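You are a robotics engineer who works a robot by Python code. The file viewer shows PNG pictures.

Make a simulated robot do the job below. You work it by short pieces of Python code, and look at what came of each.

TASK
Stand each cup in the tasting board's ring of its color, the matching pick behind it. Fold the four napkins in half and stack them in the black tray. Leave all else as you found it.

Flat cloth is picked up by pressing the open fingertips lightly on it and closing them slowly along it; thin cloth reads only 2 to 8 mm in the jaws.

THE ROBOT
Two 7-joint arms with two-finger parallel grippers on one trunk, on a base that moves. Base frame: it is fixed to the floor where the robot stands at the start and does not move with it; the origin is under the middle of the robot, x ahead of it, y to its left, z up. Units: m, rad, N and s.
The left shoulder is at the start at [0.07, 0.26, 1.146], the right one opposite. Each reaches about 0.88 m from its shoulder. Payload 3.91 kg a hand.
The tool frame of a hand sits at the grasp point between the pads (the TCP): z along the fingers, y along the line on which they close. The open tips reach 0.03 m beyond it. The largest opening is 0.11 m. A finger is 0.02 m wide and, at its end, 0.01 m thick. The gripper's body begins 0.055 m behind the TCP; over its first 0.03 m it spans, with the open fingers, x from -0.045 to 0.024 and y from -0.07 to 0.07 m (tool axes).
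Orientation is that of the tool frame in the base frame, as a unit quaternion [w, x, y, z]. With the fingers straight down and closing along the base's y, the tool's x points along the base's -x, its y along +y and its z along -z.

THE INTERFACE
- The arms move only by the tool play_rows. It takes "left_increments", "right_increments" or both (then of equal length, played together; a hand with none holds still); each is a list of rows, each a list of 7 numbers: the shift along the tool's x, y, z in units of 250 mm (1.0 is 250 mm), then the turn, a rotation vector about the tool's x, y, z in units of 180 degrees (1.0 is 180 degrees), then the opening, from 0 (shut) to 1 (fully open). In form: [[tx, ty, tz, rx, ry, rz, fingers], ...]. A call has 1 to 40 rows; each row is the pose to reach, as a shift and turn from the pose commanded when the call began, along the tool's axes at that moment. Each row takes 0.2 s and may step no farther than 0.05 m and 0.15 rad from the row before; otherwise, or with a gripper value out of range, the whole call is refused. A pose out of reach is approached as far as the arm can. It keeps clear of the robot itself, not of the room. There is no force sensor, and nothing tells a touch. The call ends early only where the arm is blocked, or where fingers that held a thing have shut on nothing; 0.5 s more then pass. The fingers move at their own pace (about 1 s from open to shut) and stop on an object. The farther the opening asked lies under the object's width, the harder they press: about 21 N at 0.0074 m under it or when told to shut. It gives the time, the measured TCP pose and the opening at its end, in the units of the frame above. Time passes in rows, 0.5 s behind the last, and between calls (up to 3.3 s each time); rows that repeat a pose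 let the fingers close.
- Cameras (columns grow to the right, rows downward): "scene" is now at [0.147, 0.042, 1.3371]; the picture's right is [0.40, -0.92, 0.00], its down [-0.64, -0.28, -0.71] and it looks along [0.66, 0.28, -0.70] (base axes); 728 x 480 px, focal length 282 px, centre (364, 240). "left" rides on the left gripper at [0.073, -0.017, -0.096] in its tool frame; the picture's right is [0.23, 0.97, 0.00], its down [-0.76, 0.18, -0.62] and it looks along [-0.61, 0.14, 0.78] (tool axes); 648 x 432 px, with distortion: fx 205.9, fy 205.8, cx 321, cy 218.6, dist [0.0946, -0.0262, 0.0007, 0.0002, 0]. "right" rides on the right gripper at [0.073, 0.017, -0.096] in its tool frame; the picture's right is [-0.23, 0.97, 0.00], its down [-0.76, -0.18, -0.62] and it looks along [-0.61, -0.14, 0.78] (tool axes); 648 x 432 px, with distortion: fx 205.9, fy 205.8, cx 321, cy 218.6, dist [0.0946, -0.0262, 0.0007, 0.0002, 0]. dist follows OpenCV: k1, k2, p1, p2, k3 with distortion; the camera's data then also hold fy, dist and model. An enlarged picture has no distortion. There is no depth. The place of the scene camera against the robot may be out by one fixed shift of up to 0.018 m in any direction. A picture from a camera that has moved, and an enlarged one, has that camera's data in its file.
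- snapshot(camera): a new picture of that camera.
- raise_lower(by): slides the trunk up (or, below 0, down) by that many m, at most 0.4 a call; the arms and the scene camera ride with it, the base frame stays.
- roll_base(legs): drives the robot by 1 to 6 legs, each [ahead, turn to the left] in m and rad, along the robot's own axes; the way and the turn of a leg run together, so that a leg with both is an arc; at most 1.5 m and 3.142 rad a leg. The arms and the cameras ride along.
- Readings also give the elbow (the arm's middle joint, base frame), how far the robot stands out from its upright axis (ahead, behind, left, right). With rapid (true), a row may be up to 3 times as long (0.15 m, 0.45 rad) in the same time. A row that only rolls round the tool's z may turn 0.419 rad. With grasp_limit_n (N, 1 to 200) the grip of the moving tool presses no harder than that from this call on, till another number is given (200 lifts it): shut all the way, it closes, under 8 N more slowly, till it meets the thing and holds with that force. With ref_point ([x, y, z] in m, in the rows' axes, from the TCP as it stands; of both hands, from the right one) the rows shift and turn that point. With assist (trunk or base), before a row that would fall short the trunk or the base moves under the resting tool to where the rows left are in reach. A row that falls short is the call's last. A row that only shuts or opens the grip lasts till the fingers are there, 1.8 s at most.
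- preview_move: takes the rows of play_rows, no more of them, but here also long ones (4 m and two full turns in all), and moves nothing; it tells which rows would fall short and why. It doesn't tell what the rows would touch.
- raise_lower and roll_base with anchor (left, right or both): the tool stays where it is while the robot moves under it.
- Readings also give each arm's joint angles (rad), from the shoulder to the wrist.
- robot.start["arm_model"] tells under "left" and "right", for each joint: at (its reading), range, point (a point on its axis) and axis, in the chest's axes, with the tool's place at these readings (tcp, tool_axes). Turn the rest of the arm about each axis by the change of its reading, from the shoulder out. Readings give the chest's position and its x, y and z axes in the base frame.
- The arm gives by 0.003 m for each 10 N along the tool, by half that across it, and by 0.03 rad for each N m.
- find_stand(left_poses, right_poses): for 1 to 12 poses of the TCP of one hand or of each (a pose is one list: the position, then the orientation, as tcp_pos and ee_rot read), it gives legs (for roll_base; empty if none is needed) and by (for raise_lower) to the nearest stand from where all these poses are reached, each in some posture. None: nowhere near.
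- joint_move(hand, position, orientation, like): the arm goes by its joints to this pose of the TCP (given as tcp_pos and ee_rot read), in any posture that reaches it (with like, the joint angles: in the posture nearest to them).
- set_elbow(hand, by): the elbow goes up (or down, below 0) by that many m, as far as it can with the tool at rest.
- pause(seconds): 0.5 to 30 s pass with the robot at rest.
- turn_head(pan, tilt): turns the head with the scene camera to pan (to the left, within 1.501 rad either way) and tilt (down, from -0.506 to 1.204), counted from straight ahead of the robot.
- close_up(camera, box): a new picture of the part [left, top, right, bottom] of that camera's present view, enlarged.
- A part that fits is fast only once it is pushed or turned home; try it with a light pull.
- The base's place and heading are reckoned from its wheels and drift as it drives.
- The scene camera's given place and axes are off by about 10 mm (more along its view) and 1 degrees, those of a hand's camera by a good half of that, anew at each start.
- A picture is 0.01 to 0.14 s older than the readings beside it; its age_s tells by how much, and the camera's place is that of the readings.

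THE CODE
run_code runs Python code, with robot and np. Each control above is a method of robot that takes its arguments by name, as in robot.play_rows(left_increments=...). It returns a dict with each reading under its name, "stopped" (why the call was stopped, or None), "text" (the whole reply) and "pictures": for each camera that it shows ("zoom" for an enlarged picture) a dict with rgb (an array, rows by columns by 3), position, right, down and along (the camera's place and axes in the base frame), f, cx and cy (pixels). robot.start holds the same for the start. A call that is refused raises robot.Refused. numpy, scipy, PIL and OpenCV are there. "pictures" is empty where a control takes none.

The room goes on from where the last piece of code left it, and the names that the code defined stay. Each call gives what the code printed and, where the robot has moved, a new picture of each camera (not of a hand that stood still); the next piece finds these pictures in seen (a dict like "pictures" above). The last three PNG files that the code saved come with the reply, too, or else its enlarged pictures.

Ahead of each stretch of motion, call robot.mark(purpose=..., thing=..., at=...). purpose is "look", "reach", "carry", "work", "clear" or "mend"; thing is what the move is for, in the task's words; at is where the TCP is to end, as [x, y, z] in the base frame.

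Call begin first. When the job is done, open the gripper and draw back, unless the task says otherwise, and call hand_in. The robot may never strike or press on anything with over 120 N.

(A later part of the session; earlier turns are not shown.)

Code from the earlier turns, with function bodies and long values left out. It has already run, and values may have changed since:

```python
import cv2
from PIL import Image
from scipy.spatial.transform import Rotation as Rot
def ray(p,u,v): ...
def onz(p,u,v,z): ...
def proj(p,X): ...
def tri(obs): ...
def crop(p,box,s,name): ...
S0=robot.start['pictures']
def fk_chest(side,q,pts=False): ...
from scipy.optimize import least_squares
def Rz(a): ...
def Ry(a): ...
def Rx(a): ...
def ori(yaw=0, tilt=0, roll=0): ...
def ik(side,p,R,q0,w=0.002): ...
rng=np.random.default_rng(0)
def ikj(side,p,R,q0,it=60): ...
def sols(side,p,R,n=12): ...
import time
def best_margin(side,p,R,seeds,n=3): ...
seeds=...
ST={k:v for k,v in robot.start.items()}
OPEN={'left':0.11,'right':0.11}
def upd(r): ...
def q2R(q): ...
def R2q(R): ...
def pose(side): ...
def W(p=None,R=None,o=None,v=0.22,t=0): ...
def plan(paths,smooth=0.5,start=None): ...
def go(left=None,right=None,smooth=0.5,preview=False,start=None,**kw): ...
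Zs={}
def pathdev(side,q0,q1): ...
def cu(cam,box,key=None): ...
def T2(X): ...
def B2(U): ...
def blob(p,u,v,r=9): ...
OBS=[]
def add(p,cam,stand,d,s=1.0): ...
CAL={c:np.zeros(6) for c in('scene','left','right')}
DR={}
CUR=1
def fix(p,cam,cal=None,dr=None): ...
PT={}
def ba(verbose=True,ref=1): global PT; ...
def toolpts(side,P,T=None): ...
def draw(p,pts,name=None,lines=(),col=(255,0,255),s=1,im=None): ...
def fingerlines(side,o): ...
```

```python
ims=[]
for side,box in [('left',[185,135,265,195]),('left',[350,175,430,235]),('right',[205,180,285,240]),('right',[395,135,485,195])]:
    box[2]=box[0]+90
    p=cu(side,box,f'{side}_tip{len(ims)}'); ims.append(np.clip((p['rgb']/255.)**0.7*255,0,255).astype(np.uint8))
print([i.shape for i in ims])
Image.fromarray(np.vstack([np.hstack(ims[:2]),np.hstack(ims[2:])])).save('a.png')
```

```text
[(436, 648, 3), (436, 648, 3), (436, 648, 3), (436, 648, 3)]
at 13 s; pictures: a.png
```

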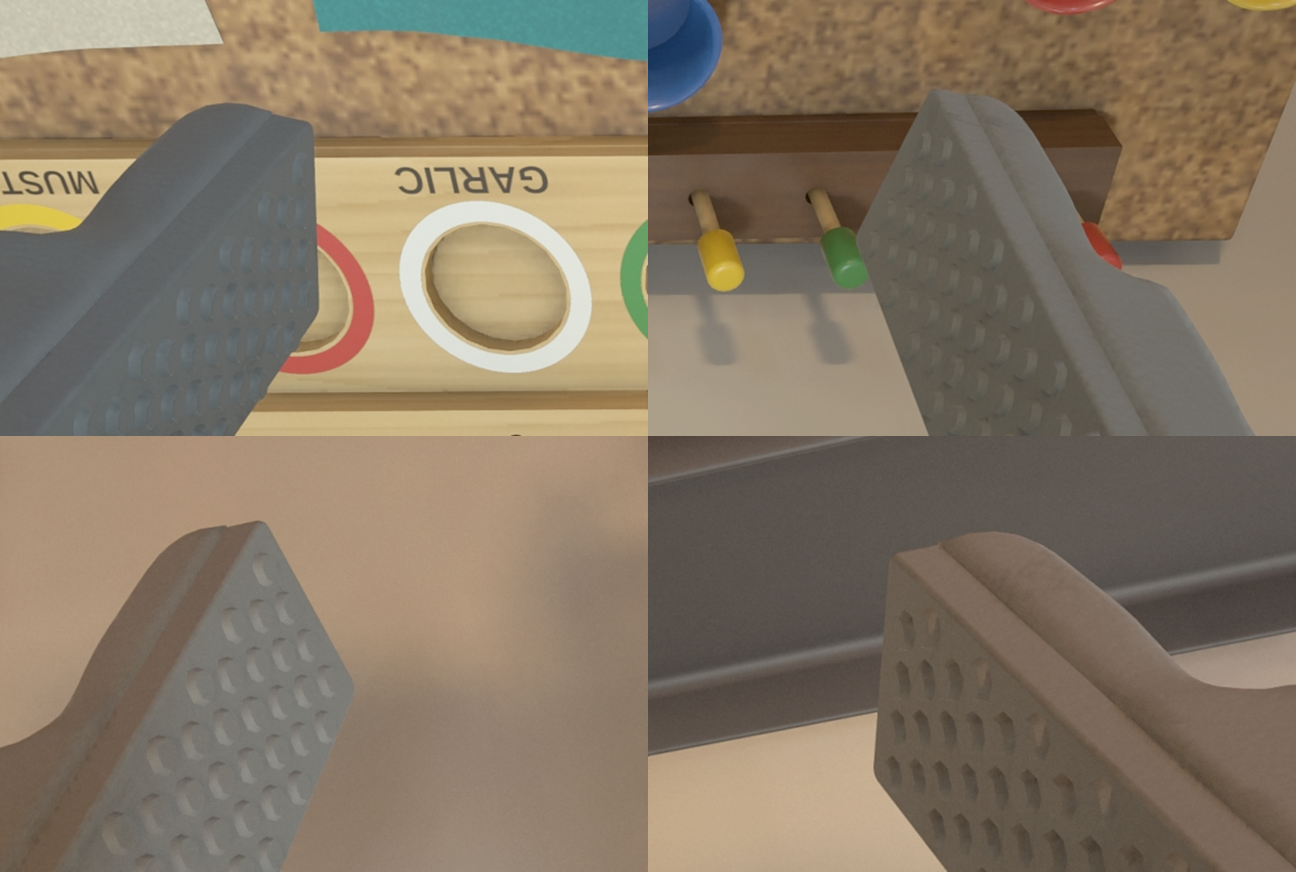

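```python
FOBS=[]
for key,side,sy,a_,b_ in [('left_tip0','left',-1,(313,122),(319,312)),('left_tip1','left',1,(287,88),(210,238)),('right_tip2','right',-1,(264,83),(355,253)),('right_tip3','right',1,(243,117),(225,338))]:
    FOBS.append((Zs[key],side,pose(side),0.11,sy,a_,b_))
FG=np.array([0.01,0.03,0.0]); EXTRA=[]
def ba(verbose=True,ref=1,only=None):
    global PT,FG
    names=sorted({o[3] for o in OBS}); stands=sorted({o[2] for o in OBS}-{ref}); cams=['scene','left','right']
    groups={}
    for o in OBS: groups.setdefault(id(o[0]),[]).append(o)
    G=list(groups.values())
    for n in names:
        if n not in PT:
            oo=[(fix(o[0],o[1]),o[4],o[5]) for o in OBS if o[3]==n]
            PT[n]=onz(*oo[0],0.89)
    ns=len(stands)
    x0=np.r_[np.concatenate([CAL[c] for c in cams]),FG,np.concatenate([DR.get(s,np.zeros(3)) for s in stands]),np.concatenate([PT[n] for n in names]),np.zeros(6*len(G))]
    ix={n:i for i,n in enumerate(names)}; e0=21+3*ns+3*len(names)
    def unp(x): return {c:x[6*i:6*i+6] for i,c in enumerate(cams)},{s:x[21+3*i:24+3*i] for i,s in enumerate(stands)},x[21+3*ns:e0].reshape(-1,3)
    keys=[(g[0][1],tuple(np.round(g[0][0]['position'],3))) for g in G]; first=[keys.index(k) for k in keys]
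    cache={}
    def f(x,show=False):
        cal,dr,P=unp(x); r=[]; E=x[e0:].reshape(-1,6)
        for gi,g in enumerate(G):
            cc=cal[g[0][1]]+E[first[gi]]; d_=dr.get(g[0][2]); k=(gi,cc.tobytes(),None if d_ is None else d_.tobytes())
            if k not in cache: cache[k]=fix(g[0][0],g[0][1],cc,d_)
            q=cache[k]
            uv=np.atleast_2d(proj(q,P[[ix[o[3]] for o in g]])); e=(uv-[[o[4],o[5]] for o in g])
            sg=np.array([o[6] for o in g])*np.hypot(0.6,q['f']*0.0005)
            r.append((e/sg[:,None]).ravel())
            if show:
                s_=' '.join(f'{o[3]}:{a[0]:.1f},{a[1]:.1f}' for o,a in zip(g,e) if np.abs(a).max()>2)
                if s_: print(gi,g[0][1],round(q['f']),s_)
        r.append((E/[4e-4,4e-4,4e-4,1e-3,1e-3,1e-3]).ravel())
        wx,tz,dy=x[18:21]
        for fi,(p,side,T,o,sy,a_,b_) in enumerate(FOBS):
            k=('f',fi,cal[side].tobytes())
            if k not in cache: cache[k]=fix(p,side,cal[side])
            e=proj(cache[k],toolpts(side,[[wx,sy*(o/2+dy),tz],[-wx,sy*(o/2+dy),tz]],T))-[a_,b_]; r.append(e.ravel()/(p['f']*0.0016))
            if show: print('finger',side,e.ravel().round(1))
        r.append((x[18:21]-[.01,.03,0])/[5e-4,6e-4,4e-4])
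        r.append(cal['scene']/[.012,.012,.015,.015,.015,.015])
        for c in('left','right'): r.append(cal[c]/[.006,.006,.008,.01,.01,.01])
        for s in stands: r.append(dr[s]/[.01,.01,.02])
        for pre,s in (('H',1e-4),('R',1e-4),('C',5e-4),('N_',1e-3),('K',2e-4),('P',5e-4),('T',2e-4)):
            z=P[[ix[n] for n in names if n.startswith(pre)],2]
            if len(z): r.append((z-z.mean())/s)
        for pre,order in (('H','gwryb'),('R','gwryb'),('K','rbgyw')):
            if all(pre+c in ix for c in order):
                Q=P[[ix[pre+c] for c in order]]; r.append((np.diff(Q,2,axis=0)/1e-4).ravel())
        return np.concatenate(r)
    s=least_squares(f,x0,loss='soft_l1',x_scale=0.01,max_nfev=25)
    cal,dr,P=unp(s.x); CAL.update(cal); DR.update(dr); PT.update({n:P[ix[n]] for n in names}); FG=s.x[18:21]
    sd=np.sqrt(np.diag(np.linalg.inv(s.jac.T@s.jac))); SD=unp(sd)
    if verbose:
        f(s.x,True)
        for c in cams: print(c,CAL[c],'sd',SD[0][c])
        print(DR,FG)
        for n in names:
            if only is None or n.startswith(only): print(n,T2(PT[n]),SD[2][ix[n]])
t0=time.time();ba();print(time.time()-t0)
```

```text
1 scene 1604 N_pFL:-0.5,-2.2
finger left [ 0.1 -0.4  0.3  0.3]
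finger left [-0.1 -0.7 -0.2  1. ]
finger right [-0.7 -0.2  0.8 -0.7]
finger right [-0.2  1.2  0.1 -0.3]
scene [ 0.0139 -0.0006  0.0126 -0.001  -0.0061 -0.0113] sd [0.002  0.0027 0.0021 0.0038 0.0029 0.0017]
left [ 0.0062  0.0045 -0.0041 -0.0047  0.01   -0.0013] sd [0.0005 0.0007 0.0014 0.0031 0.0027 0.0016]
right [-0.0044 -0.0007  0.0151 -0.0028 -0.0045 -0.0019] sd [0.0003 0.0006 0.0013 0.0033 0.0021 0.0016]
{0: array([ 0.0006, -0.0005,  0.0081])} [0.0096 0.0298 0.0004]
Cb [0.815 0.549 0.891] [0.0018 0.0017 0.002 ]
Cg [0.7686 0.4615 0.891 ] [0.0016 0.0014 0.0019]
Cr [0.7705 0.708  0.8911] [0.0018 0.0022 0.002 ]
Cw [0.7587 0.6238 0.8912] [0.0017 0.0019 0.002 ]
Cy [0.7692 0.7826 0.8911] [0.0018 0.0026 0.002 ]
Hb [0.8731 0.0275 0.8864] [0.0016 0.0013 0.0018]
Hg [0.8684 0.3701 0.8865] [0.0016 0.0014 0.0018]
Hr [0.8707 0.1988 0.8864] [0.0015 0.0013 0.0018]
Hw [0.8695 0.2844 0.8865] [0.0015 0.0013 0.0018]
Hy [0.8719 0.1131 0.8864] [0.0016 0.0012 0.0018]
N_cFL [0.7208 0.1962 0.8502] [0.0016 0.0012 0.0018]
N_cFR [ 0.723  -0.0521  0.8513] [0.0015 0.0013 0.0015]
N_cNL [0.4708 0.1952 0.8506] [0.0015 0.0012 0.0016]
N_cNR [ 0.4743 -0.052   0.851 ] [0.0018 0.0014 0.0018]
N_pFL [0.7129 0.7771 0.85  ] [0.0019 0.0026 0.002 ]
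N_pFR [0.7173 0.5272 0.851 ] [0.0017 0.0016 0.0017]
N_pNL [0.4644 0.7698 0.851 ] [0.0021 0.0033 0.0018]
N_pNR [0.4693 0.5236 0.851 ] [0.0018 0.0019 0.0018]
N_tFL [0.7202 0.4802 0.8511] [0.0017 0.0014 0.0017]
N_tFR [0.7155 0.233  0.8511] [0.0016 0.0012 0.0017]
N_tNL [0.4726 0.4873 0.8507] [0.002  0.002  0.0018]
N_tNR [0.466  0.2401 0.8505] [0.0015 0.0013 0.0016]
N_vFL [ 0.7275 -0.0984  0.8522] [0.0015 0.0014 0.0015]
N_vFR [ 0.7231 -0.3482  0.851 ] [0.0018 0.0011 0.0016]
Rb [0.8112 0.0267 0.8716] [0.0017 0.0012 0.0018]
Rg [0.8064 0.3691 0.8716] [0.0016 0.0014 0.0018]
Rr [0.8088 0.1979 0.8716] [0.0015 0.0012 0.0018]
Rw [0.8076 0.2835 0.8716] [0.0015 0.0013 0.0018]
Ry [0.81   0.1123 0.8716] [0.0016 0.0012 0.0018]
2.363229513168335
at 13 s; pictures: none, as the robot has not moved
```

```python
th=np.radians(13.5)
def circ(c,r,z=None,n=48):
    a=np.linspace(0,2*np.pi,n+1); return np.c_[c[0]+r*np.cos(a),c[1]+r*np.sin(a),np.full(n+1,c[2] if z is None else z)]
add(Zs['s3a'],'scene',1,{'Pr':(271,88),'Pb':(343,96),'Pg':(417,105),'Py':(491,114),'Pw':(566,123),'T_NL':(258,171),'T_NR':(618,216),'T_FR':(647,167)},1.5)
add(Zs['l3a'],'left',1,{'Pw':(176,328),'Py':(242,326),'T_NL':(454,261),'T_NR':(134,263)},1.5)
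add(Zs['s2a'],'scene',0,{'Pr':(261,79),'Pb':(334,87),'Pg':(408,95),'Py':(483,103),'Pw':(558,112),'T_NL':(247,169),'T_NR':(607,210),'T_FR':(636,169)},1.5)
ba(only=('P','T','R','C'))
p=fix(Zs['s3a'],'scene'); L=[]
for c in 'gbwry': L+=[circ(PT['C'+c],0.031),circ(PT['C'+c],0.025,0.850)]
draw(p,[],'a.png',L,s=2)
p=fix(Zs['s3b'],'scene'); L=[]
for c in 'gbwry': L+=[circ(PT['R'+c],0.0275),circ(PT['R'+c],0.0275,0.860),circ(PT['H'+c],0.0045)]
draw(p,[],'b.png',L,s=2);
```

```text
7 left 805 T_NL:0.2,-4.0
finger left [ 0.  -0.5  0.3  0.1]
finger left [-0.1 -0.6 -0.2  1.1]
finger right [-0.7 -0.2  0.8 -0.7]
finger right [-0.2  1.2  0.1 -0.3]
scene [ 0.0138 -0.0005  0.0124 -0.0005 -0.0058 -0.0113] sd [0.002  0.0026 0.0021 0.0038 0.0029 0.0017]
left [ 0.0063  0.0045 -0.0042 -0.005   0.0096 -0.0017] sd [0.0005 0.0007 0.0015 0.0031 0.0027 0.0016]
right [-0.0044 -0.0007  0.015  -0.0034 -0.0045 -0.0018] sd [0.0003 0.0006 0.0013 0.0032 0.0021 0.0016]
{0: array([0.0003, 0.    , 0.0073])} [0.0096 0.0298 0.0004]
Cb [0.8226 0.5372 0.8915] [0.0018 0.0017 0.0019]
Cg [0.7749 0.4505 0.8915] [0.0017 0.0014 0.0019]
Cr [0.7802 0.6967 0.8916] [0.0018 0.0022 0.0019]
Cw [0.7673 0.6127 0.8917] [0.0017 0.0019 0.0019]
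Cy [0.78   0.7712 0.8916] [0.0018 0.0025 0.0019]
Pb [0.8987 0.6687 0.9378] [0.0021 0.0027 0.0022]
Pg [0.8995 0.6186 0.9378] [0.0021 0.0025 0.0022]
Pr [0.8976 0.718  0.9378] [0.0021 0.0029 0.0022]
Pw [0.9007 0.5194 0.9378] [0.0019 0.0018 0.0021]
Py [0.8996 0.5684 0.9379] [0.0019 0.0019 0.0021]
Rb [0.8114 0.0152 0.8719] [0.0017 0.0012 0.0018]
Rg [0.8116 0.3576 0.8719] [0.0016 0.0013 0.0018]
Rr [0.8115 0.1864 0.8719] [0.0016 0.0012 0.0018]
Rw [0.8116 0.272  0.8719] [0.0015 0.0013 0.0018]
Ry [0.8115 0.1008 0.8719] [0.0016 0.0012 0.0018]
T_FR [0.9241 0.4919 0.882 ] [0.0024 0.0023 0.0024]
T_NL [0.8761 0.7388 0.882 ] [0.0022 0.0028 0.0023]
T_NR [0.8795 0.4908 0.882 ] [0.002  0.0019 0.0023]
at 13 s; pictures: a.png, b.png
```

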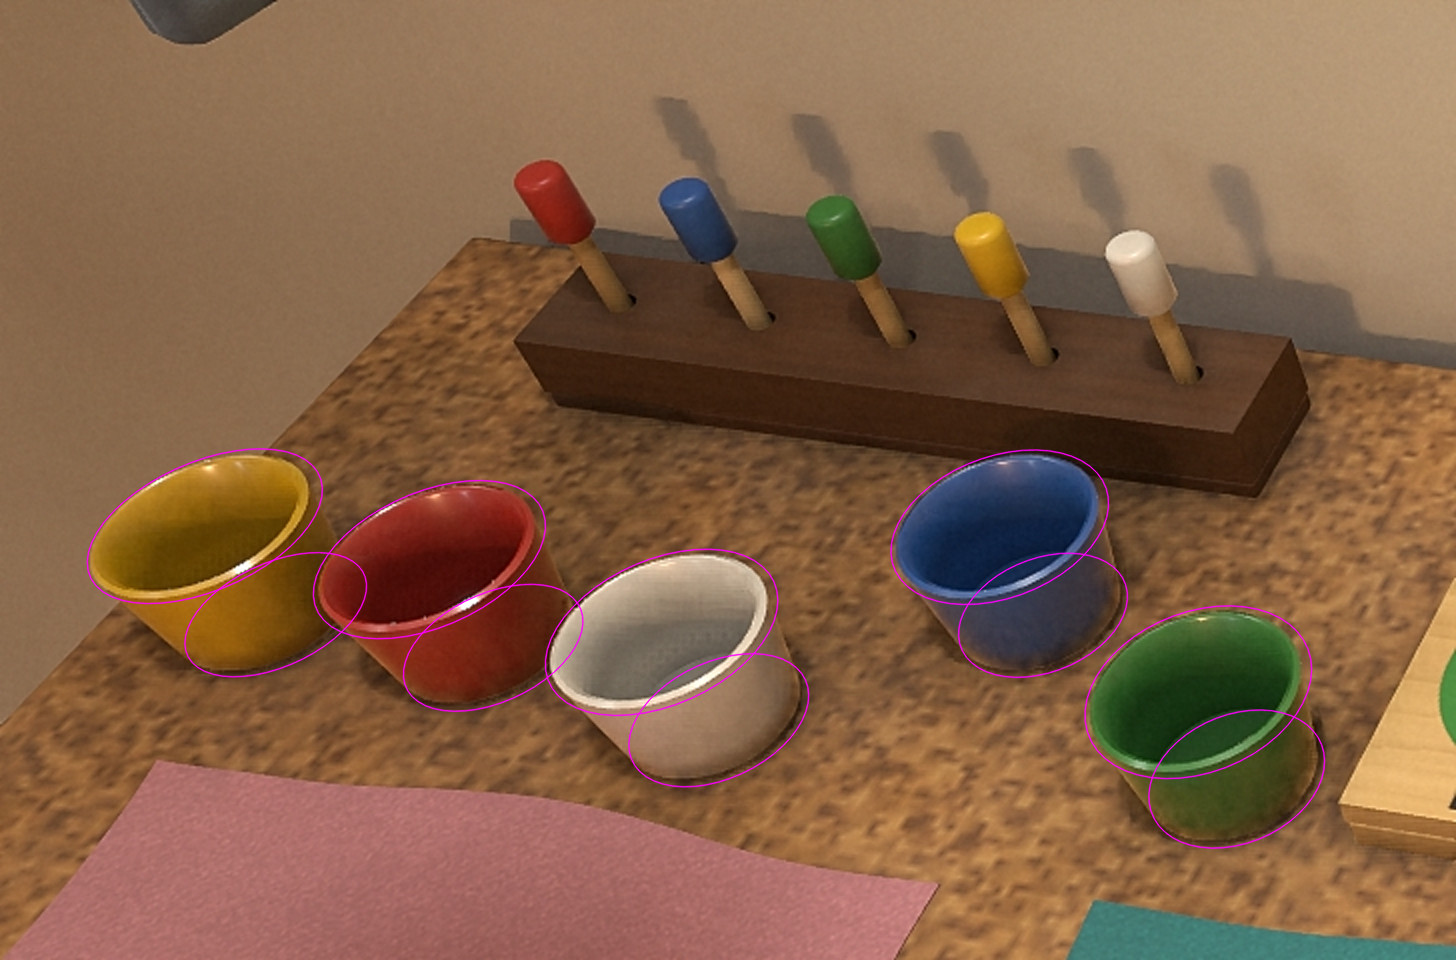

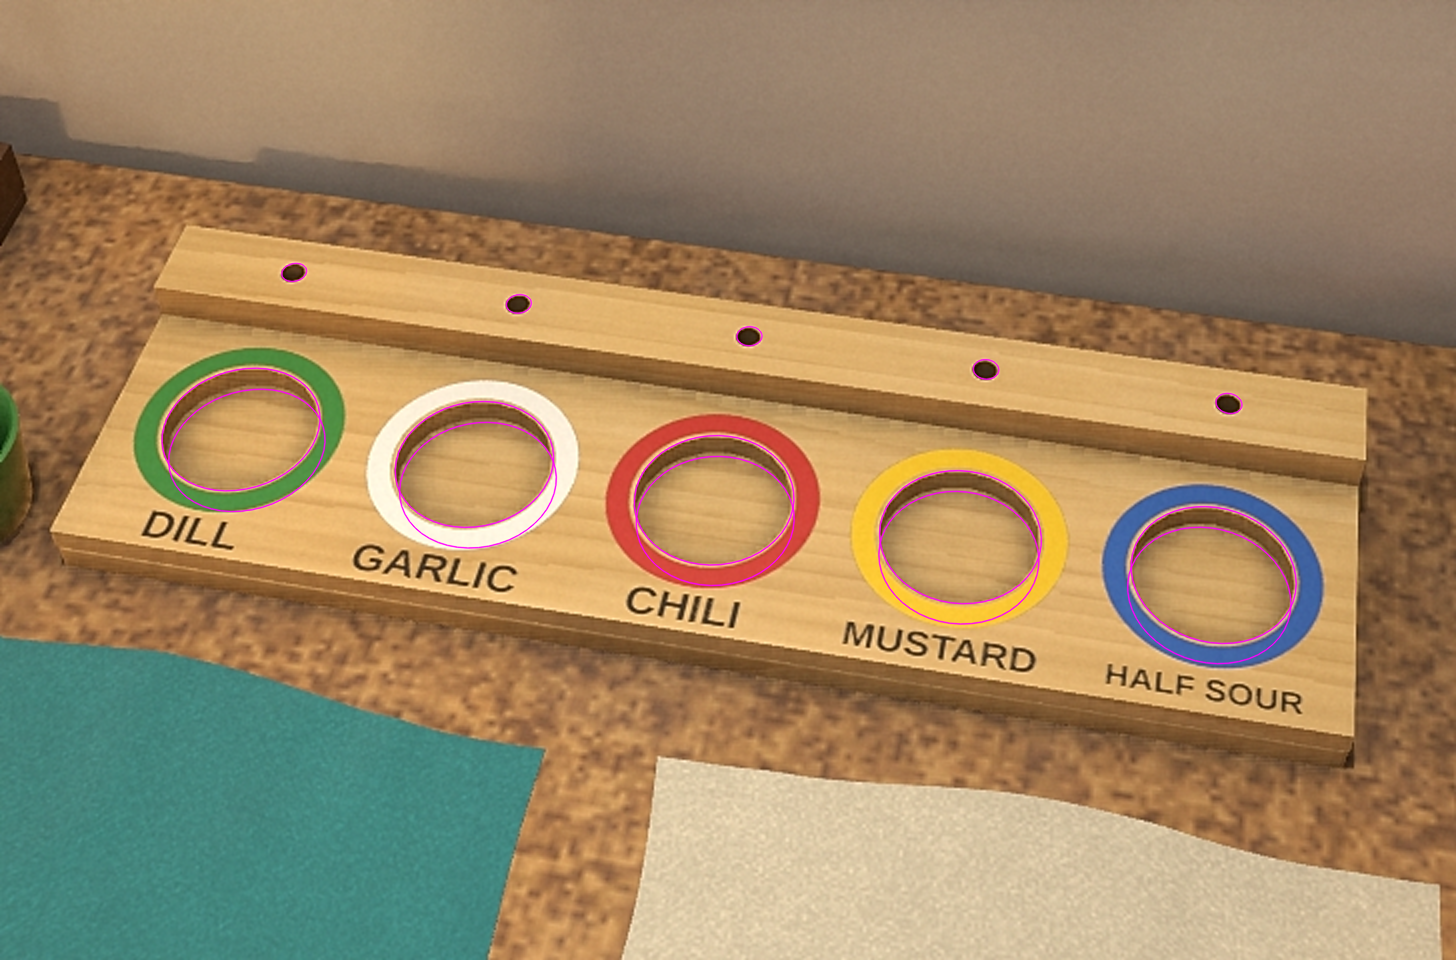

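```python
THD=13.5
def TO(yaw,tilt,roll=0): return ori(THD+yaw,tilt,roll)
UP=np.array([0,0,1.])
def tcp_at(X,R,depth): return np.array(X)-R[:,2]*depth   # X lies 'depth' beyond the TCP on the finger axis
Rg=TO(-15,22); g=tcp_at(PT['Cg'],Rg,0.016)
print(T2(ST['chest position']), T2(np.array(ST['chest position'])+[0.07,0.26,0]))
hover=g+UP*0.06+B2([-0.015,0,0])
r=go(left=[W(hover,Rg,0.08)],preview=True)
C=np.array(ST['chest position'])
for n,X,R in [('g',g,Rg),('y',tcp_at(PT['Cy'],TO(35,22),.016),TO(35,22)),('Rb',PT['Rb']+UP*.04,TO(-25,22)),('Hb',PT['Hb']+UP*.09,TO(-25,30)),('Pr',PT['Pr'],TO(20,30)),('Pr',PT['Pr'],TO(30,35)),('Pw',PT['Pw'],TO(0,30))]:
    print(n,[ (round(float(m),2),None if q is None else q.round(2)) for m,q in [best_margin('left',X-C-[0,0,dz],R,seeds,6) for dz in (0,-0.05)]])
```

```text
[0.1869 0.0738 1.3257] [0.3157 0.3103 1.3257]
11 rows: every row is in reach
g [(0.72, array([ 1.28,  1.26, -1.85,  1.76, -0.67, -0.33,  1.91])), (0.64, array([ 1.4 ,  1.31, -1.82,  1.85, -0.82, -0.32,  1.97]))]
y [(0.71, array([ 1.19,  1.33, -1.85,  0.97, -0.64,  0.05,  2.21])), (0.67, array([ 1.33,  1.4 , -1.82,  1.05, -0.8 , -0.01,  2.15]))]
Rb [(0.45, array([ 1.34,  0.23, -1.76,  1.33, -1.02, -0.46,  2.39])), (0.35, array([ 1.42,  0.24, -1.73,  1.41, -1.12, -0.42,  2.48]))]
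Hb [(0.55, array([ 1.47,  0.25, -1.83,  1.3 , -0.91, -0.4 ,  2.35])), (0.41, array([ 1.72,  0.2 , -2.12,  1.41, -0.81, -0.23,  2.59]))]
Pr [(0.76, array([ 0.75,  0.55,  0.88,  0.79,  0.16, -1.16, -0.62])), (0.74, array([ 1.39,  1.18, -1.8 ,  0.8 , -0.72,  0.07,  1.9 ]))]
Pr [(0.87, array([ 0.69,  0.49,  0.86,  0.9 ,  0.23, -1.08, -0.48])), (0.79, array([ 1.36,  1.21, -1.77,  0.94, -0.68, -0.15,  2.1 ]))]
Pw [(0.78, array([ 1.32,  1.13, -1.79,  1.3 , -0.63, -0.19,  1.95])), (0.71, array([ 1.43,  1.18, -1.77,  1.37, -0.76, -0.2 ,  1.96]))]
at 13 s; pictures: scene
```

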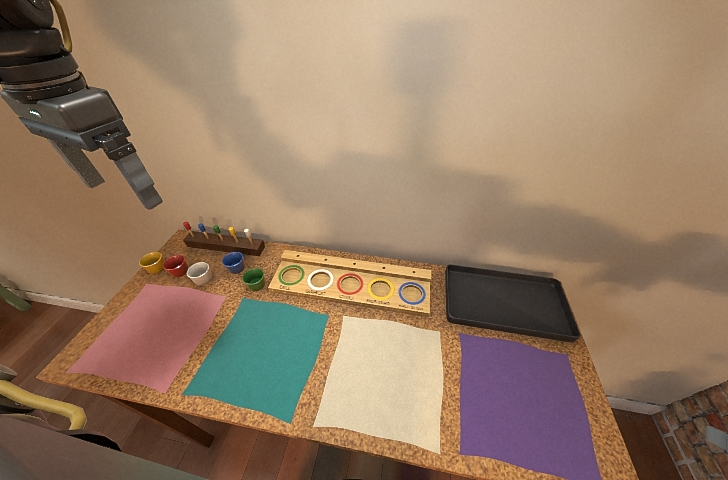

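```python
def prev(side,poses,other=None):
    a={}
    for s,ps in ((side,poses),)+((other,) if other else ()):
        p0,R0=pose(s)
        a[s+'_increments']=[np.r_[R0.T@(np.array(p)-p0)/0.25,Rot.from_matrix(R0.T@R).as_rotvec()/np.pi,OPEN[s]/0.11].tolist() for p,R in ps]
    print(robot.preview_move(**a)['text'])
prev('left',[(hover,Rg),(g,Rg),(PT['Rb']+UP*.1,TO(-25,22)),(PT['Rb']+UP*.04,TO(-25,22)),(tcp_at(PT['Cy'],TO(35,22),.016),TO(35,22)),(PT['Pr'],TO(15,28)),(PT['Pr']+UP*.07,TO(15,28)),(PT['Hb']+UP*.1,TO(-15,28))])
robot.mark(purpose='reach',thing='green cup',at=g.tolist())
r=go(left=[W(hover,Rg,0.08)])
```

```text
left hand would fall short: row 2, 3, 4, 5, 6, 7, 8 (row 2: joint 1 at its end (1 is at the shoulder); short by 0.02 m and 0.0 rad; another posture of the arm reaches the last pose; with assist the robot looks for a place from which the rows are in reach)
left tcp [0.6279, 0.6153, 0.966] open 0.0798 q [-1.033, 2.018, 0.274, 1.939, -0.422, -0.264, 2.147] elbow [0.4, 0.712, 1.388]
at 16 s; pictures: scene, left
```

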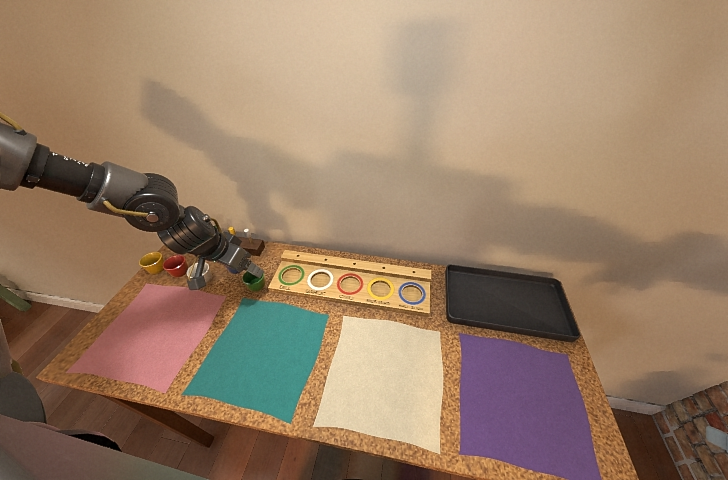

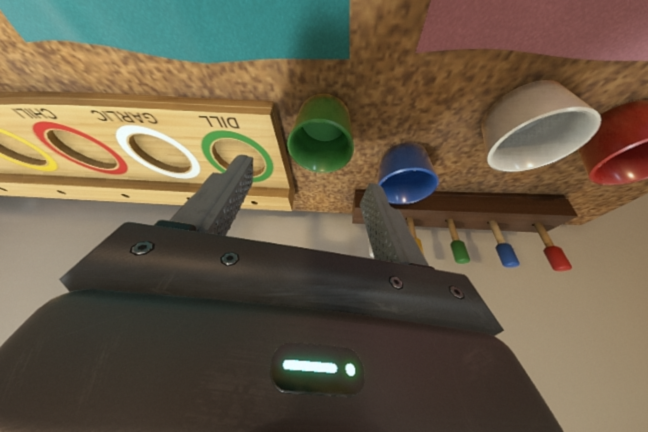

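```python
S4=dict(seen)
cu('left',[90,75,300,215],'l4a');cu('left',[270,80,450,200],'l4b');cu('left',[400,150,600,283],'l4c')
q0=np.array(ST['left_joint angles']); C=np.array(ST['chest position']); p0,R0=pose('left')
out=[]
for i in range(40):
    q,e=ikj('left',p0-C,R0,[rng.uniform(0.3,1.8),rng.uniform(0.8,1.4),rng.uniform(-2.2,-0.5),1.9,-0.6,-0.3,1.9])
    if e<1e-3:
        T=np.array([fk_chest('left',q0*(1-a)+a*q)[0] for a in np.linspace(0,1,11)])+C-p0
        out.append((np.linalg.norm(T,axis=1).max(),T[5],T[:,2].min(),q))
for a in sorted(out,key=lambda a:a[0])[::4]: print(round(a[0],3),T2(a[1]),round(a[2],3),a[3].round(2))
```

```text
0.127 [-0.0324  0.12    0.0245] -0.004 [ 0.54  1.27 -0.68  1.89 -1.16 -0.42  1.9 ]
0.129 [-0.0345  0.1216  0.0241] -0.005 [ 0.63  1.3  -0.8   1.89 -1.11 -0.41  1.91]
0.135 [-0.0402  0.1262  0.0223] -0.007 [ 0.83  1.33 -1.09  1.9  -1.03 -0.38  1.94]
0.137 [-0.0418  0.1273  0.0215] -0.008 [ 0.89  1.34 -1.16  1.9  -1.01 -0.38  1.95]
0.141 [-0.0455  0.1296  0.0196] -0.01 [ 1.01  1.35 -1.31  1.9  -0.97 -0.37  1.96]
0.143 [-0.0479  0.1307  0.018 ] -0.012 [ 1.09  1.35 -1.41  1.9  -0.95 -0.36  1.96]
0.146 [-0.051   0.1318  0.0157] -0.015 [ 1.18  1.35 -1.52  1.91 -0.92 -0.35  1.97]
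0.149 [-0.0555  0.1324  0.0116] -0.019 [ 1.31  1.35 -1.69  1.91 -0.88 -0.34  1.99]
0.152 [-0.0596  0.1318  0.0071] -0.023 [ 1.43  1.35 -1.84  1.91 -0.84 -0.33  2.  ]
0.155 [-0.0673  0.127  -0.004 ] -0.031 [ 1.65  1.33 -2.12  1.92 -0.77 -0.32  2.02]
at 16 s; pictures: 043_zoom.png, 044_zoom.png, 045_zoom.png
```

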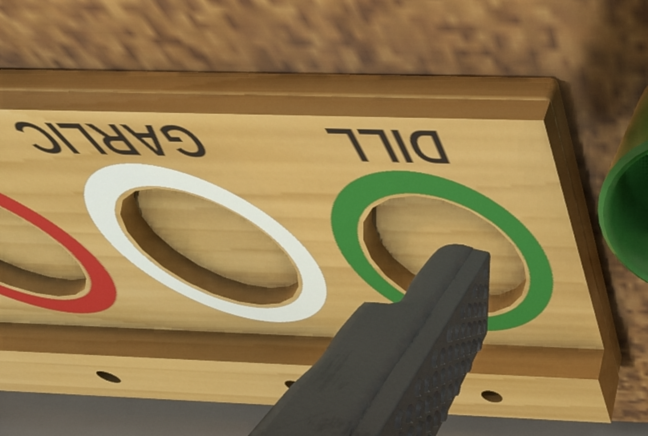

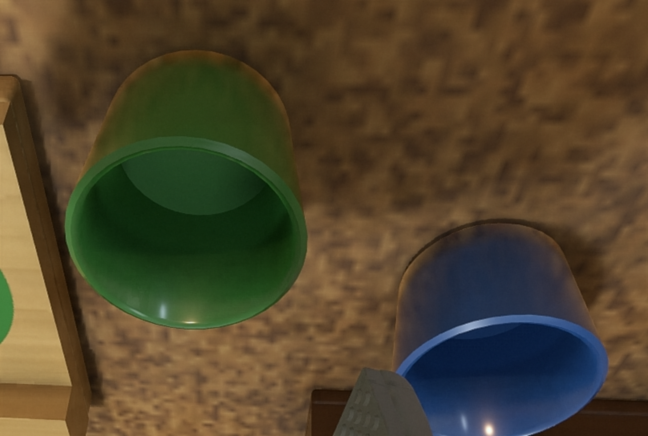

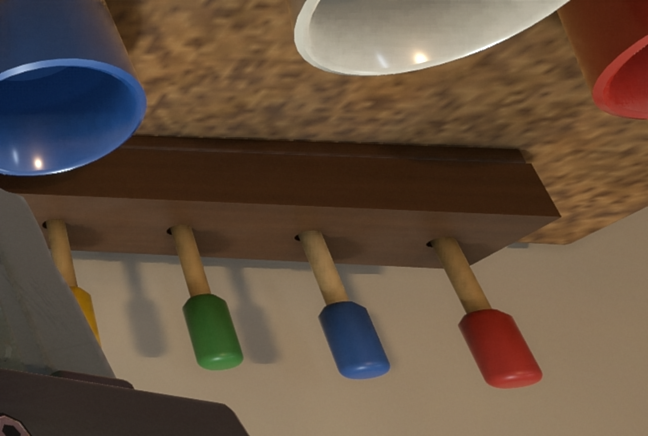

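```python
from scipy.ndimage import map_coordinates,gaussian_filter1d
def fitcirc(q,c,r,s=0.003,fixr=False,angs=None,it=3):
    im=cv2.GaussianBlur(q['rgb'].astype(np.float32),(0,0),0.8); c=np.array(c,float); H,Wd=im.shape[:2]
    for k in range(it):
        pts=[]
        rr=np.linspace(r-s,r+s,41)
        for a in (np.linspace(0,2*np.pi,90,endpoint=False) if angs is None else np.radians(angs)):
            X=np.c_[c[0]+rr*np.cos(a),c[1]+rr*np.sin(a),np.full(41,c[2])]; uv=proj(q,X)
            if uv.min()<1 or uv[:,0].max()>Wd-2 or uv[:,1].max()>H-2: continue
            col=np.stack([map_coordinates(im[:,:,j],[uv[:,1],uv[:,0]],order=1) for j in range(3)],1)
            g=np.linalg.norm(gaussian_filter1d(col,1.5,axis=0,order=1,mode='nearest'),axis=1); i=g.argmax()
            if 1<i<39 and g[i]>0.8:
                d=0.5*(g[i-1]-g[i+1])/(g[i-1]-2*g[i]+g[i+1]-1e-9); pts.append(X[i]+(X[i+1]-X[i])*d)
        pts=np.array(pts)
        f=lambda x:np.linalg.norm(pts[:,:2]-x[:2],axis=1)-(r if fixr else x[2])
        sol=least_squares(f,[c[0],c[1],r],loss='cauchy',f_scale=2.5e-4); c[:2]=sol.x[:2]; r=r if fixr else sol.x[2]; s=max(s*0.6,0.0012)
    inl=np.abs(sol.fun)<4e-4
    return c,r,int(inl.sum()),len(pts)
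ims=[]
for key,cam,names in [('l4a','left',['Rg','Rw','Rr']),('s3b','scene',['Rg','Rw','Rr','Ry','Rb']),('l3b','left',['Rg','Rw']),('l4b','left',['Cg','Cb'])]:
    q=fix(Zs[key],cam);L=[]
    for n in names:
        c,r,a,b=fitcirc(q,PT[n],0.037 if n[0]=='R' else 0.029,0.004); print(key,n,T2(c-PT[n])*1000,round(r,4),a,b); L.append(circ(c,r))
    if cam=='left': ims.append(draw(q,[],lines=L))
q=fix(Zs['l4c'],'left'); ims.append(draw(q,[PT['P'+c] for c in 'rbgy']+[PT['T_NL']]))
def grid(ims,name,nc=2):
    h=max(i.shape[0] for i in ims);w=max(i.shape[1] for i in ims); ims=[np.pad(i,((0,h-i.shape[0]),(0,w-i.shape[1]),(0,0))) for i in ims]
    while len(ims)%nc: ims.append(ims[0]*0)
    Image.fromarray(np.vstack([np.hstack(ims[i:i+nc]) for i in range(0,len(ims),nc)])).save(name)
grid(ims,'a.png')
```

```text
l4a Rg [0.8183 1.1649 0.    ] 0.0365 76 78
l4a Rw [0.6417 1.8344 0.    ] 0.0365 90 90
l4a Rr [0.5158 2.4431 0.    ] 0.0365 41 43
s3b Rg [0.2166 0.552  0.    ] 0.0368 88 90
s3b Rw [0.1164 0.6186 0.    ] 0.0368 89 90
s3b Rr [0.0339 0.468  0.    ] 0.0369 90 90
s3b Ry [-0.0559  0.3532  0.    ] 0.0367 90 90
s3b Rb [-0.0736  0.3289  0.    ] 0.0368 89 90
l3b Rg [ 1.0426 -0.4036  0.    ] 0.0367 89 90
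l3b Rw [ 0.9287 -0.3714  0.    ] 0.0368 86 90
l4b Cg [1.3212 0.4042 0.    ] 0.0288 88 90
l4b Cb [ 0.9801 -0.0871  0.    ] 0.0287 55 58
at 16 s; pictures: a.png
```

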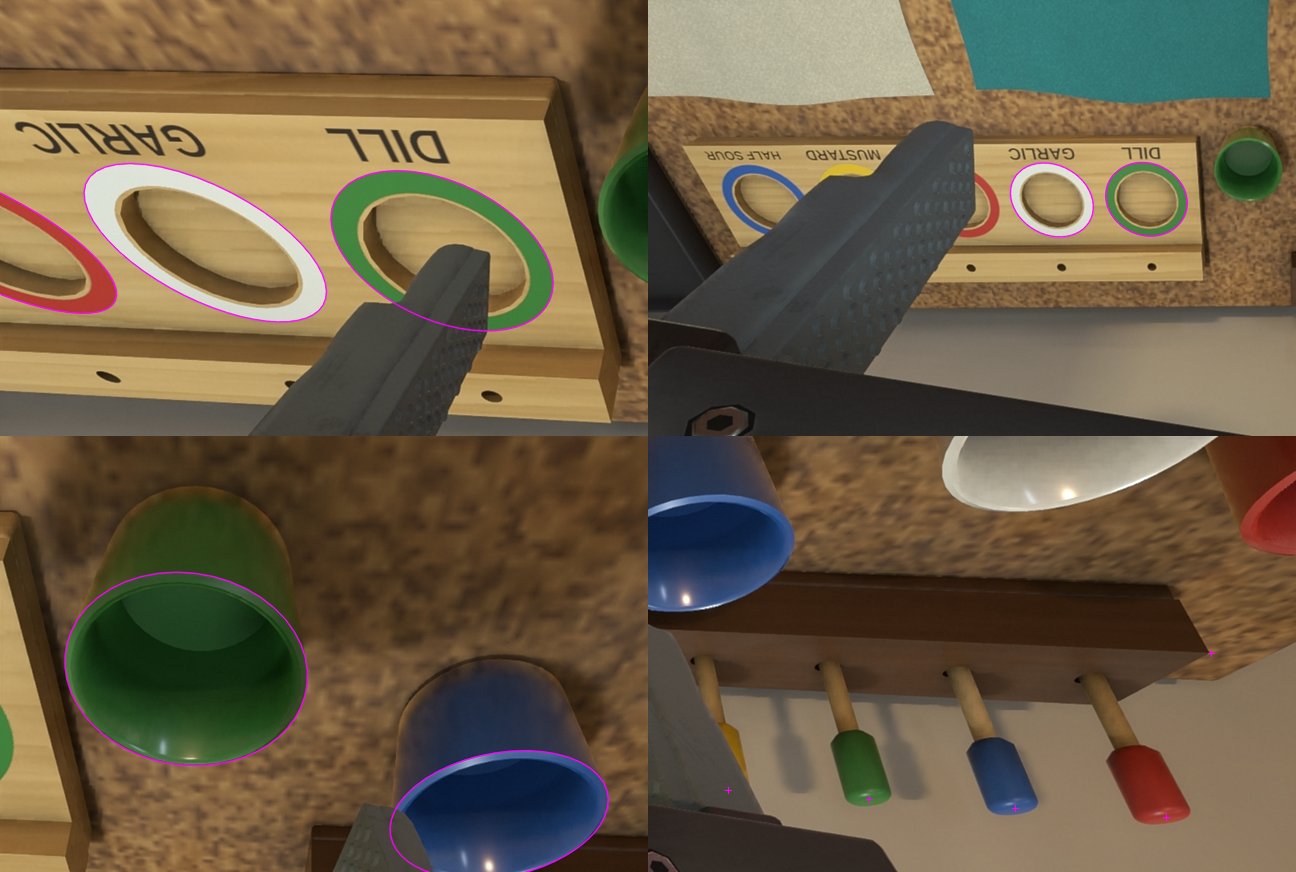

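```python
def refit_obs():
    for i,o in enumerate(OBS):
        p,cam,st,n,u,v,s=o
        if n[0] in 'RC' and p['f']>400:
            q=fix(p,cam,None,DR.get(st)); c0=onz(q,u,v,PT[n][2])
            try: c,r,a,b=fitcirc(q,c0,0.0366 if n[0]=='R' else 0.0288,0.002)
            except Exception: continue
            if a>35 and a>0.6*b: OBS[i]=(p,cam,st,n,*map(float,proj(q,c)),1.0)
def addc(p,cam,names,st=None):
    st=CUR if st is None else st; q=fix(p,cam)
    for n in names:
        if n[0]=='H':
            u,v=proj(q,PT[n]); rad=int(max(9,0.0075*q['f']/np.linalg.norm(PT[n]-q['position'])))+4
            try: u2,v2=blob(p,u,v,rad)
            except Exception as e: print(n,'no blob'); continue
            print(n,T2(onz(q,u2,v2,PT[n][2])-PT[n])*1000); OBS.append((p,cam,st,n,u2,v2,1.0))
        else:
            c,r,a,b=fitcirc(q,PT[n],0.0366 if n[0]=='R' else 0.0288,0.004); print(n,T2(c-PT[n])*1000,round(r,4),a,b)
            if a>30: OBS.append((p,cam,st,n,*map(float,proj(q,c)),1.0 if a>60 else 2.0))
refit_obs()
addc(Zs['l4a'],'left',['Rg','Rw','Rr']);addc(Zs['l4b'],'left',['Cg','Cb'])
OBS.append((Zs['l4a'],'left',1,'Hg',*blob(Zs['l4a'],491,396,16),1.));OBS.append((Zs['l4a'],'left',1,'Hr',*blob(Zs['l4a'],108,377,18),1.))
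cu('left',[470,70,648,190],'l4d');addc(Zs['l4d'],'left',['Cw','Cr'])
add(Zs['l4c'],'left',1,{'T_NL':(560,216)},1.5)
ba(only=('R','C','H','T','N_t'))
```

```text
Rg [0.8183 1.1649 0.    ] 0.0365 76 78
Rw [0.6417 1.8344 0.    ] 0.0365 90 90
Rr [0.5158 2.4431 0.    ] 0.0365 41 43
Cg [1.3212 0.4042 0.    ] 0.0288 88 90
Cb [ 0.9801 -0.0872  0.    ] 0.0287 55 58
Cw [ 1.4907 -0.2994  0.    ] 0.0287 86 90
Cr [ 1.6499 -0.2455  0.    ] 0.029 39 49
7 left 805 T_NL:0.2,-4.2
finger left [ 0.2 -0.3  0.4  0.2]
finger left [-0.4 -0.9 -0.4  0.7]
finger right [-0.9 -0.1  0.7 -0.7]
finger right [-0.2  1.   0.5 -0.1]
scene [ 0.0158 -0.0003  0.0121 -0.0006 -0.0074 -0.0101] sd [0.0016 0.0025 0.0022 0.0031 0.0022 0.0015]
left [ 0.0062  0.0048 -0.0053 -0.0049  0.0101 -0.0012] sd [0.0003 0.0007 0.0017 0.002  0.0014 0.0013]
right [-0.0041 -0.0004  0.0141 -0.0026 -0.0069 -0.0024] sd [0.0003 0.0006 0.0016 0.0023 0.0016 0.0013]
{0: array([0.0004, 0.0002, 0.0072])} [0.0097 0.0297 0.0008]
Cb [0.8232 0.5376 0.892 ] [0.0015 0.0007 0.0013]
Cg [0.7758 0.451  0.8918] [0.0015 0.0005 0.0013]
Cr [0.7814 0.6979 0.892 ] [0.0015 0.001  0.0013]
Cw [0.7684 0.6135 0.892 ] [0.0015 0.0008 0.0013]
Cy [0.7803 0.7729 0.892 ] [0.0016 0.0011 0.0014]
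Hb [0.874  0.0144 0.8858] [0.0015 0.0009 0.0011]
Hg [0.8746 0.3577 0.8858] [0.0014 0.0006 0.0011]
Hr [0.8743 0.186  0.8858] [0.0014 0.0006 0.0011]
Hw [0.8744 0.2719 0.8858] [0.0014 0.0006 0.0011]
Hy [0.8741 0.1002 0.8858] [0.0015 0.0007 0.0011]
N_tFL [0.7275 0.4703 0.8506] [0.0016 0.0007 0.0015]
N_tFR [0.7191 0.2225 0.8507] [0.0015 0.0007 0.0014]
N_tNL [0.4799 0.4815 0.8505] [0.0021 0.0018 0.0016]
N_tNR [0.4693 0.2336 0.8503] [0.0016 0.0011 0.0015]
Rb [0.8121 0.0145 0.8713] [0.0016 0.0008 0.0012]
Rg [0.813  0.3578 0.8713] [0.0014 0.0005 0.0012]
Rr [0.8126 0.1862 0.8713] [0.0015 0.0006 0.0011]
Rw [0.8128 0.272  0.8713] [0.0014 0.0005 0.0011]
Ry [0.8124 0.1004 0.8713] [0.0015 0.0007 0.0012]
T_FR [0.9249 0.4919 0.8816] [0.0019 0.0015 0.0015]
T_NL [0.8768 0.7401 0.8816] [0.0017 0.0017 0.0015]
T_NR [0.8802 0.4911 0.8816] [0.0017 0.001  0.0015]
at 16 s; pictures: 046_zoom.png
```

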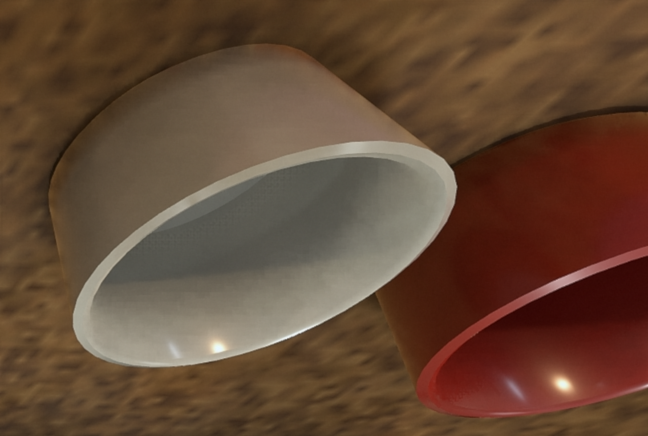

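```python
def handpts(o=0.08):
    P=[[x,y*(o/2+d),0.03] for x in(-.01,.01) for y in(-1,1) for d in (0,.01)]+[[x,y,z] for x in(-.045,.024) for y in(-.07,.07) for z in(-.055,-.085)]+[[0.073+a,-0.017+b,-0.096+c] for a in(-.02,.025) for b in(-.025,.025) for c in(-.02,.025)]
    return np.array(P)
Rg=TO(22,22); g=tcp_at(PT['Cw'],Rg,0.016); hover=g+UP*0.075-0.012*np.r_[Rg[:2,2]/np.linalg.norm(Rg[:2,2]),0]
q,e=ikj('left',hover-C,Rg,[0.6,1.25,-0.9,1.6,-1.0,-0.2,2.1]); print(q,e)
low=[]
for a in np.linspace(0,1,11):
    T,R_=fk_chest('left',q0*(1-a)+a*q); X=T+C+handpts()@R_.T; low.append(X[:,2].min()); print(round(a,1),T2(T+C),round(X[:,2].min(),3),round(max(T2(x)[0] for x in X),3))
if e<1e-3 and min(low)>0.915:
    robot.mark(purpose='reach',thing='white cup',at=g.tolist())
    r=upd(robot.joint_move(hand='left',position=hover.tolist(),orientation=R2q(Rg),like=q.tolist())); print(r['text'])
    prev('left',[(g,Rg),(PT['Rb']+UP*.1,TO(-25,22)),(PT['Rb']+UP*.04,TO(-25,22)),(tcp_at(PT['Cy'],TO(35,22),.016),TO(35,22)),(PT['Pr'],TO(15,28)),(PT['Pr']+UP*.07,TO(15,28)),(PT['Hb']+UP*.1,TO(-15,28))])
```

```text
[ 0.598   1.4771 -0.847   1.6939 -1.0486 -0.3726  2.2943] 8.713901672363591e-05
0.0 [0.7527 0.4546 0.9667] 0.935 0.791
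0.1 [0.7602 0.5044 0.9886] 0.954 0.789
0.2 [0.7602 0.548  1.0054] 0.97 0.784
0.3 [0.755  0.5839 1.0157] 0.979 0.78
0.4 [0.7472 0.6113 1.0195] 0.983 0.776
0.5 [0.7393 0.6298 1.0174] 0.982 0.772
0.6 [0.7334 0.6394 1.0109] 0.976 0.77
0.7 [0.7311 0.6407 1.002 ] 0.968 0.772
0.8 [0.7333 0.6347 0.9928] 0.96 0.777
0.9 [0.7402 0.6228 0.9854] 0.953 0.785
1.0 [0.7516 0.6067 0.9818] 0.95 0.797
t: 19.6
left_tcp_pos: [0.5889, 0.7658, 0.9816]
left_ee_rot: [0.183, -0.298, 0.935, 0.06]
left_opening: 0.0798
left_joint angles: [0.55, 1.489, -0.805, 1.703, -1.04, -0.374, 2.295]
left_elbow: [0.284, 0.75, 1.291]
right_tcp_pos: [0.6117, -0.3372, 1.0502]
right_ee_rot: [0.323, -0.121, 0.938, 0.043]
right_opening: 0.11
right_joint angles: [0.319, 1.511, -0.532, 2.208, -0.773, -0.367, 1.775]
right_elbow: [0.268, -0.522, 1.297]
trunk travel left (down, up): [-0.836, 0.104]
robot x, y, heading: [0.1625, 0.1142, -0.01]
stands out: [0.49, 0.28, 0.71, 0.71]
chest position: [0.1645, 0.1154, 1.3249]
chest axes: [[1.0, -0.0058, -0.0002], [0.0058, 1.0, -0.0001], [0.0002, 0.0001, 1.0]]
head pan, tilt: [0.407, 0.775]
every row is in reach
at 20 s; pictures: scene, left
```

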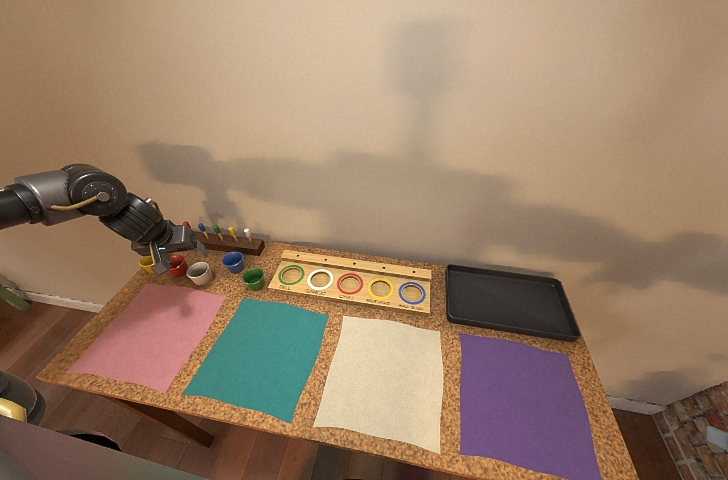

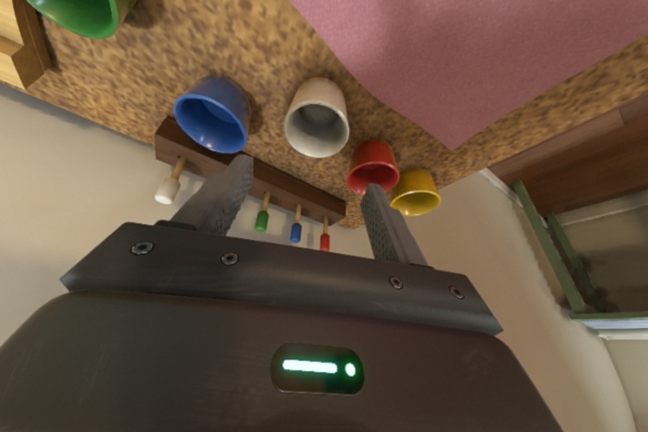

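```python
cu('left',[150,50,360,190],'l5a');cu('left',[280,105,470,232],'l5b');cu('left',[140,120,360,267],'l5c')
addc(Zs['l5a'],'left',['Cw','Cb']);addc(Zs['l5b'],'left',['Cr','Cy'])
ba(only=('R','C','H','T'))
```

```text
Cw [-0.269  -0.4137  0.    ] 0.0288 87 90
Cb [-0.0746 -0.2159  0.    ] 0.0289 90 90
Cr [-0.0965 -0.7327  0.    ] 0.0288 68 77
Cy [ 0.1197 -1.0602  0.    ] 0.0289 73 77
7 left 805 T_NL:0.2,-4.3
finger left [ 0.2 -0.3  0.4  0.2]
finger left [-0.4 -1.  -0.4  0.6]
finger right [-0.9 -0.2  0.7 -0.8]
finger right [-0.1  1.1  0.5 -0. ]
scene [ 0.0157 -0.0001  0.0124 -0.0004 -0.0071 -0.0102] sd [0.0016 0.0024 0.0018 0.0031 0.0021 0.0014]
left [ 0.0062  0.0047 -0.0049 -0.0053  0.01   -0.0012] sd [0.0002 0.0006 0.001  0.0016 0.0013 0.0012]
right [-0.004  -0.0005  0.0145 -0.0028 -0.0071 -0.0025] sd [0.0003 0.0005 0.001  0.0022 0.0015 0.0013]
{0: array([0.0004, 0.0003, 0.0071])} [0.0097 0.0297 0.0006]
Cb [0.8238 0.5376 0.8915] [0.0009 0.0005 0.001 ]
Cg [0.7763 0.4509 0.8914] [0.0009 0.0004 0.001 ]
Cr [0.7819 0.6978 0.8915] [0.0008 0.0008 0.001 ]
Cw [0.7688 0.6135 0.8914] [0.0009 0.0006 0.001 ]
Cy [0.781  0.7729 0.8915] [0.0009 0.0009 0.001 ]
Hb [0.8743 0.0142 0.8855] [0.0012 0.0008 0.001 ]
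Hg [0.875  0.3576 0.8855] [0.001  0.0005 0.001 ]
Hr [0.8747 0.1859 0.8855] [0.001  0.0006 0.001 ]
Hw [0.8748 0.2717 0.8855] [0.001  0.0006 0.001 ]
Hy [0.8745 0.1    0.8855] [0.0011 0.0007 0.001 ]
Rb [0.8125 0.0144 0.871 ] [0.0012 0.0008 0.001 ]
Rg [0.8134 0.3577 0.871 ] [0.0009 0.0005 0.001 ]
Rr [0.813 0.186 0.871] [0.001  0.0006 0.001 ]
Rw [0.8132 0.2719 0.871 ] [0.001  0.0005 0.001 ]
Ry [0.8127 0.1002 0.871 ] [0.0011 0.0007 0.001 ]
T_FR [0.9254 0.4918 0.8812] [0.0016 0.0015 0.0013]
T_NL [0.8773 0.74   0.8812] [0.0012 0.0016 0.0013]
T_NR [0.8808 0.491  0.8812] [0.0012 0.001  0.0013]
at 20 s; pictures: 050_zoom.png, 051_zoom.png, 052_zoom.png
```

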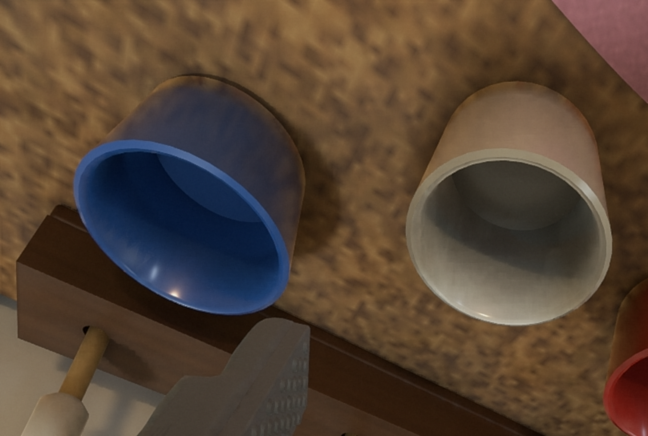

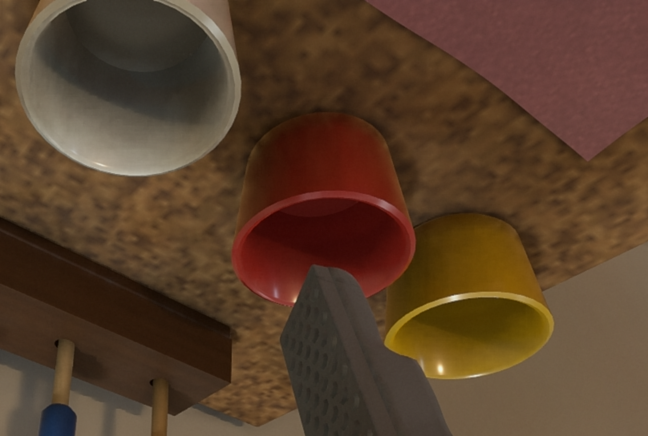

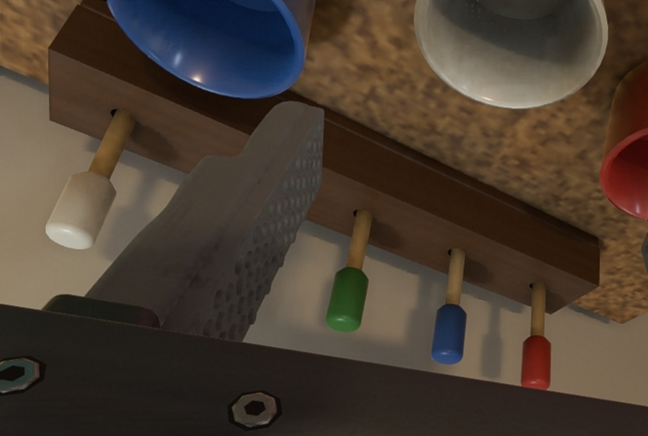

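```python
def go(left=None,right=None,smooth=0.5,preview=False,start=None,end=None,first=None,**kw):
    paths={s:w for s,w in (('left',left),('right',right)) if w}
    if first is not None:
        for s in paths: OPEN[s]=first
    a=plan(paths,smooth,start)
    for k in a:
        if first is not None: a[k]=[[0,0,0,0,0,0,first/0.11]]+a[k]
        if end is not None: a[k]=a[k]+[a[k][-1][:6]+[end/0.11]]
    if preview:
        r=robot.preview_move(**a); print(len(next(iter(a.values()))),'rows:',r['text']); return r
    r=upd(robot.play_rows(**a,**kw))
    for s in paths:
        OPEN[s]=a[s+'_increments'][-1][6]*0.11
        print(s,'tcp(uv)',T2(ST[s+'_tcp_pos']),'open',ST[s+'_opening'],'q',ST[s+'_joint angles'])
    return r
g=tcp_at(PT['Cw'],Rg,0.014)
robot.mark(purpose='reach',thing='white cup',at=g.tolist())
r=go(left=[W(g+UP*0.03,Rg,0.076,v=0.15),W(g,v=0.08)],end=0.0,grasp_limit_n=15)
print(T2(g), Rot.from_matrix(pose('left')[1]@Rg.T).as_rotvec())
```

```text
left tcp(uv) [0.7638 0.6107 0.9042] open 0.0569 q [0.468, 1.361, -0.85, 1.518, -0.866, -0.391, 2.157]
[0.764  0.6115 0.9044] [-0.0054 -0.0006  0.005 ]
at 22 s; pictures: scene, left
```

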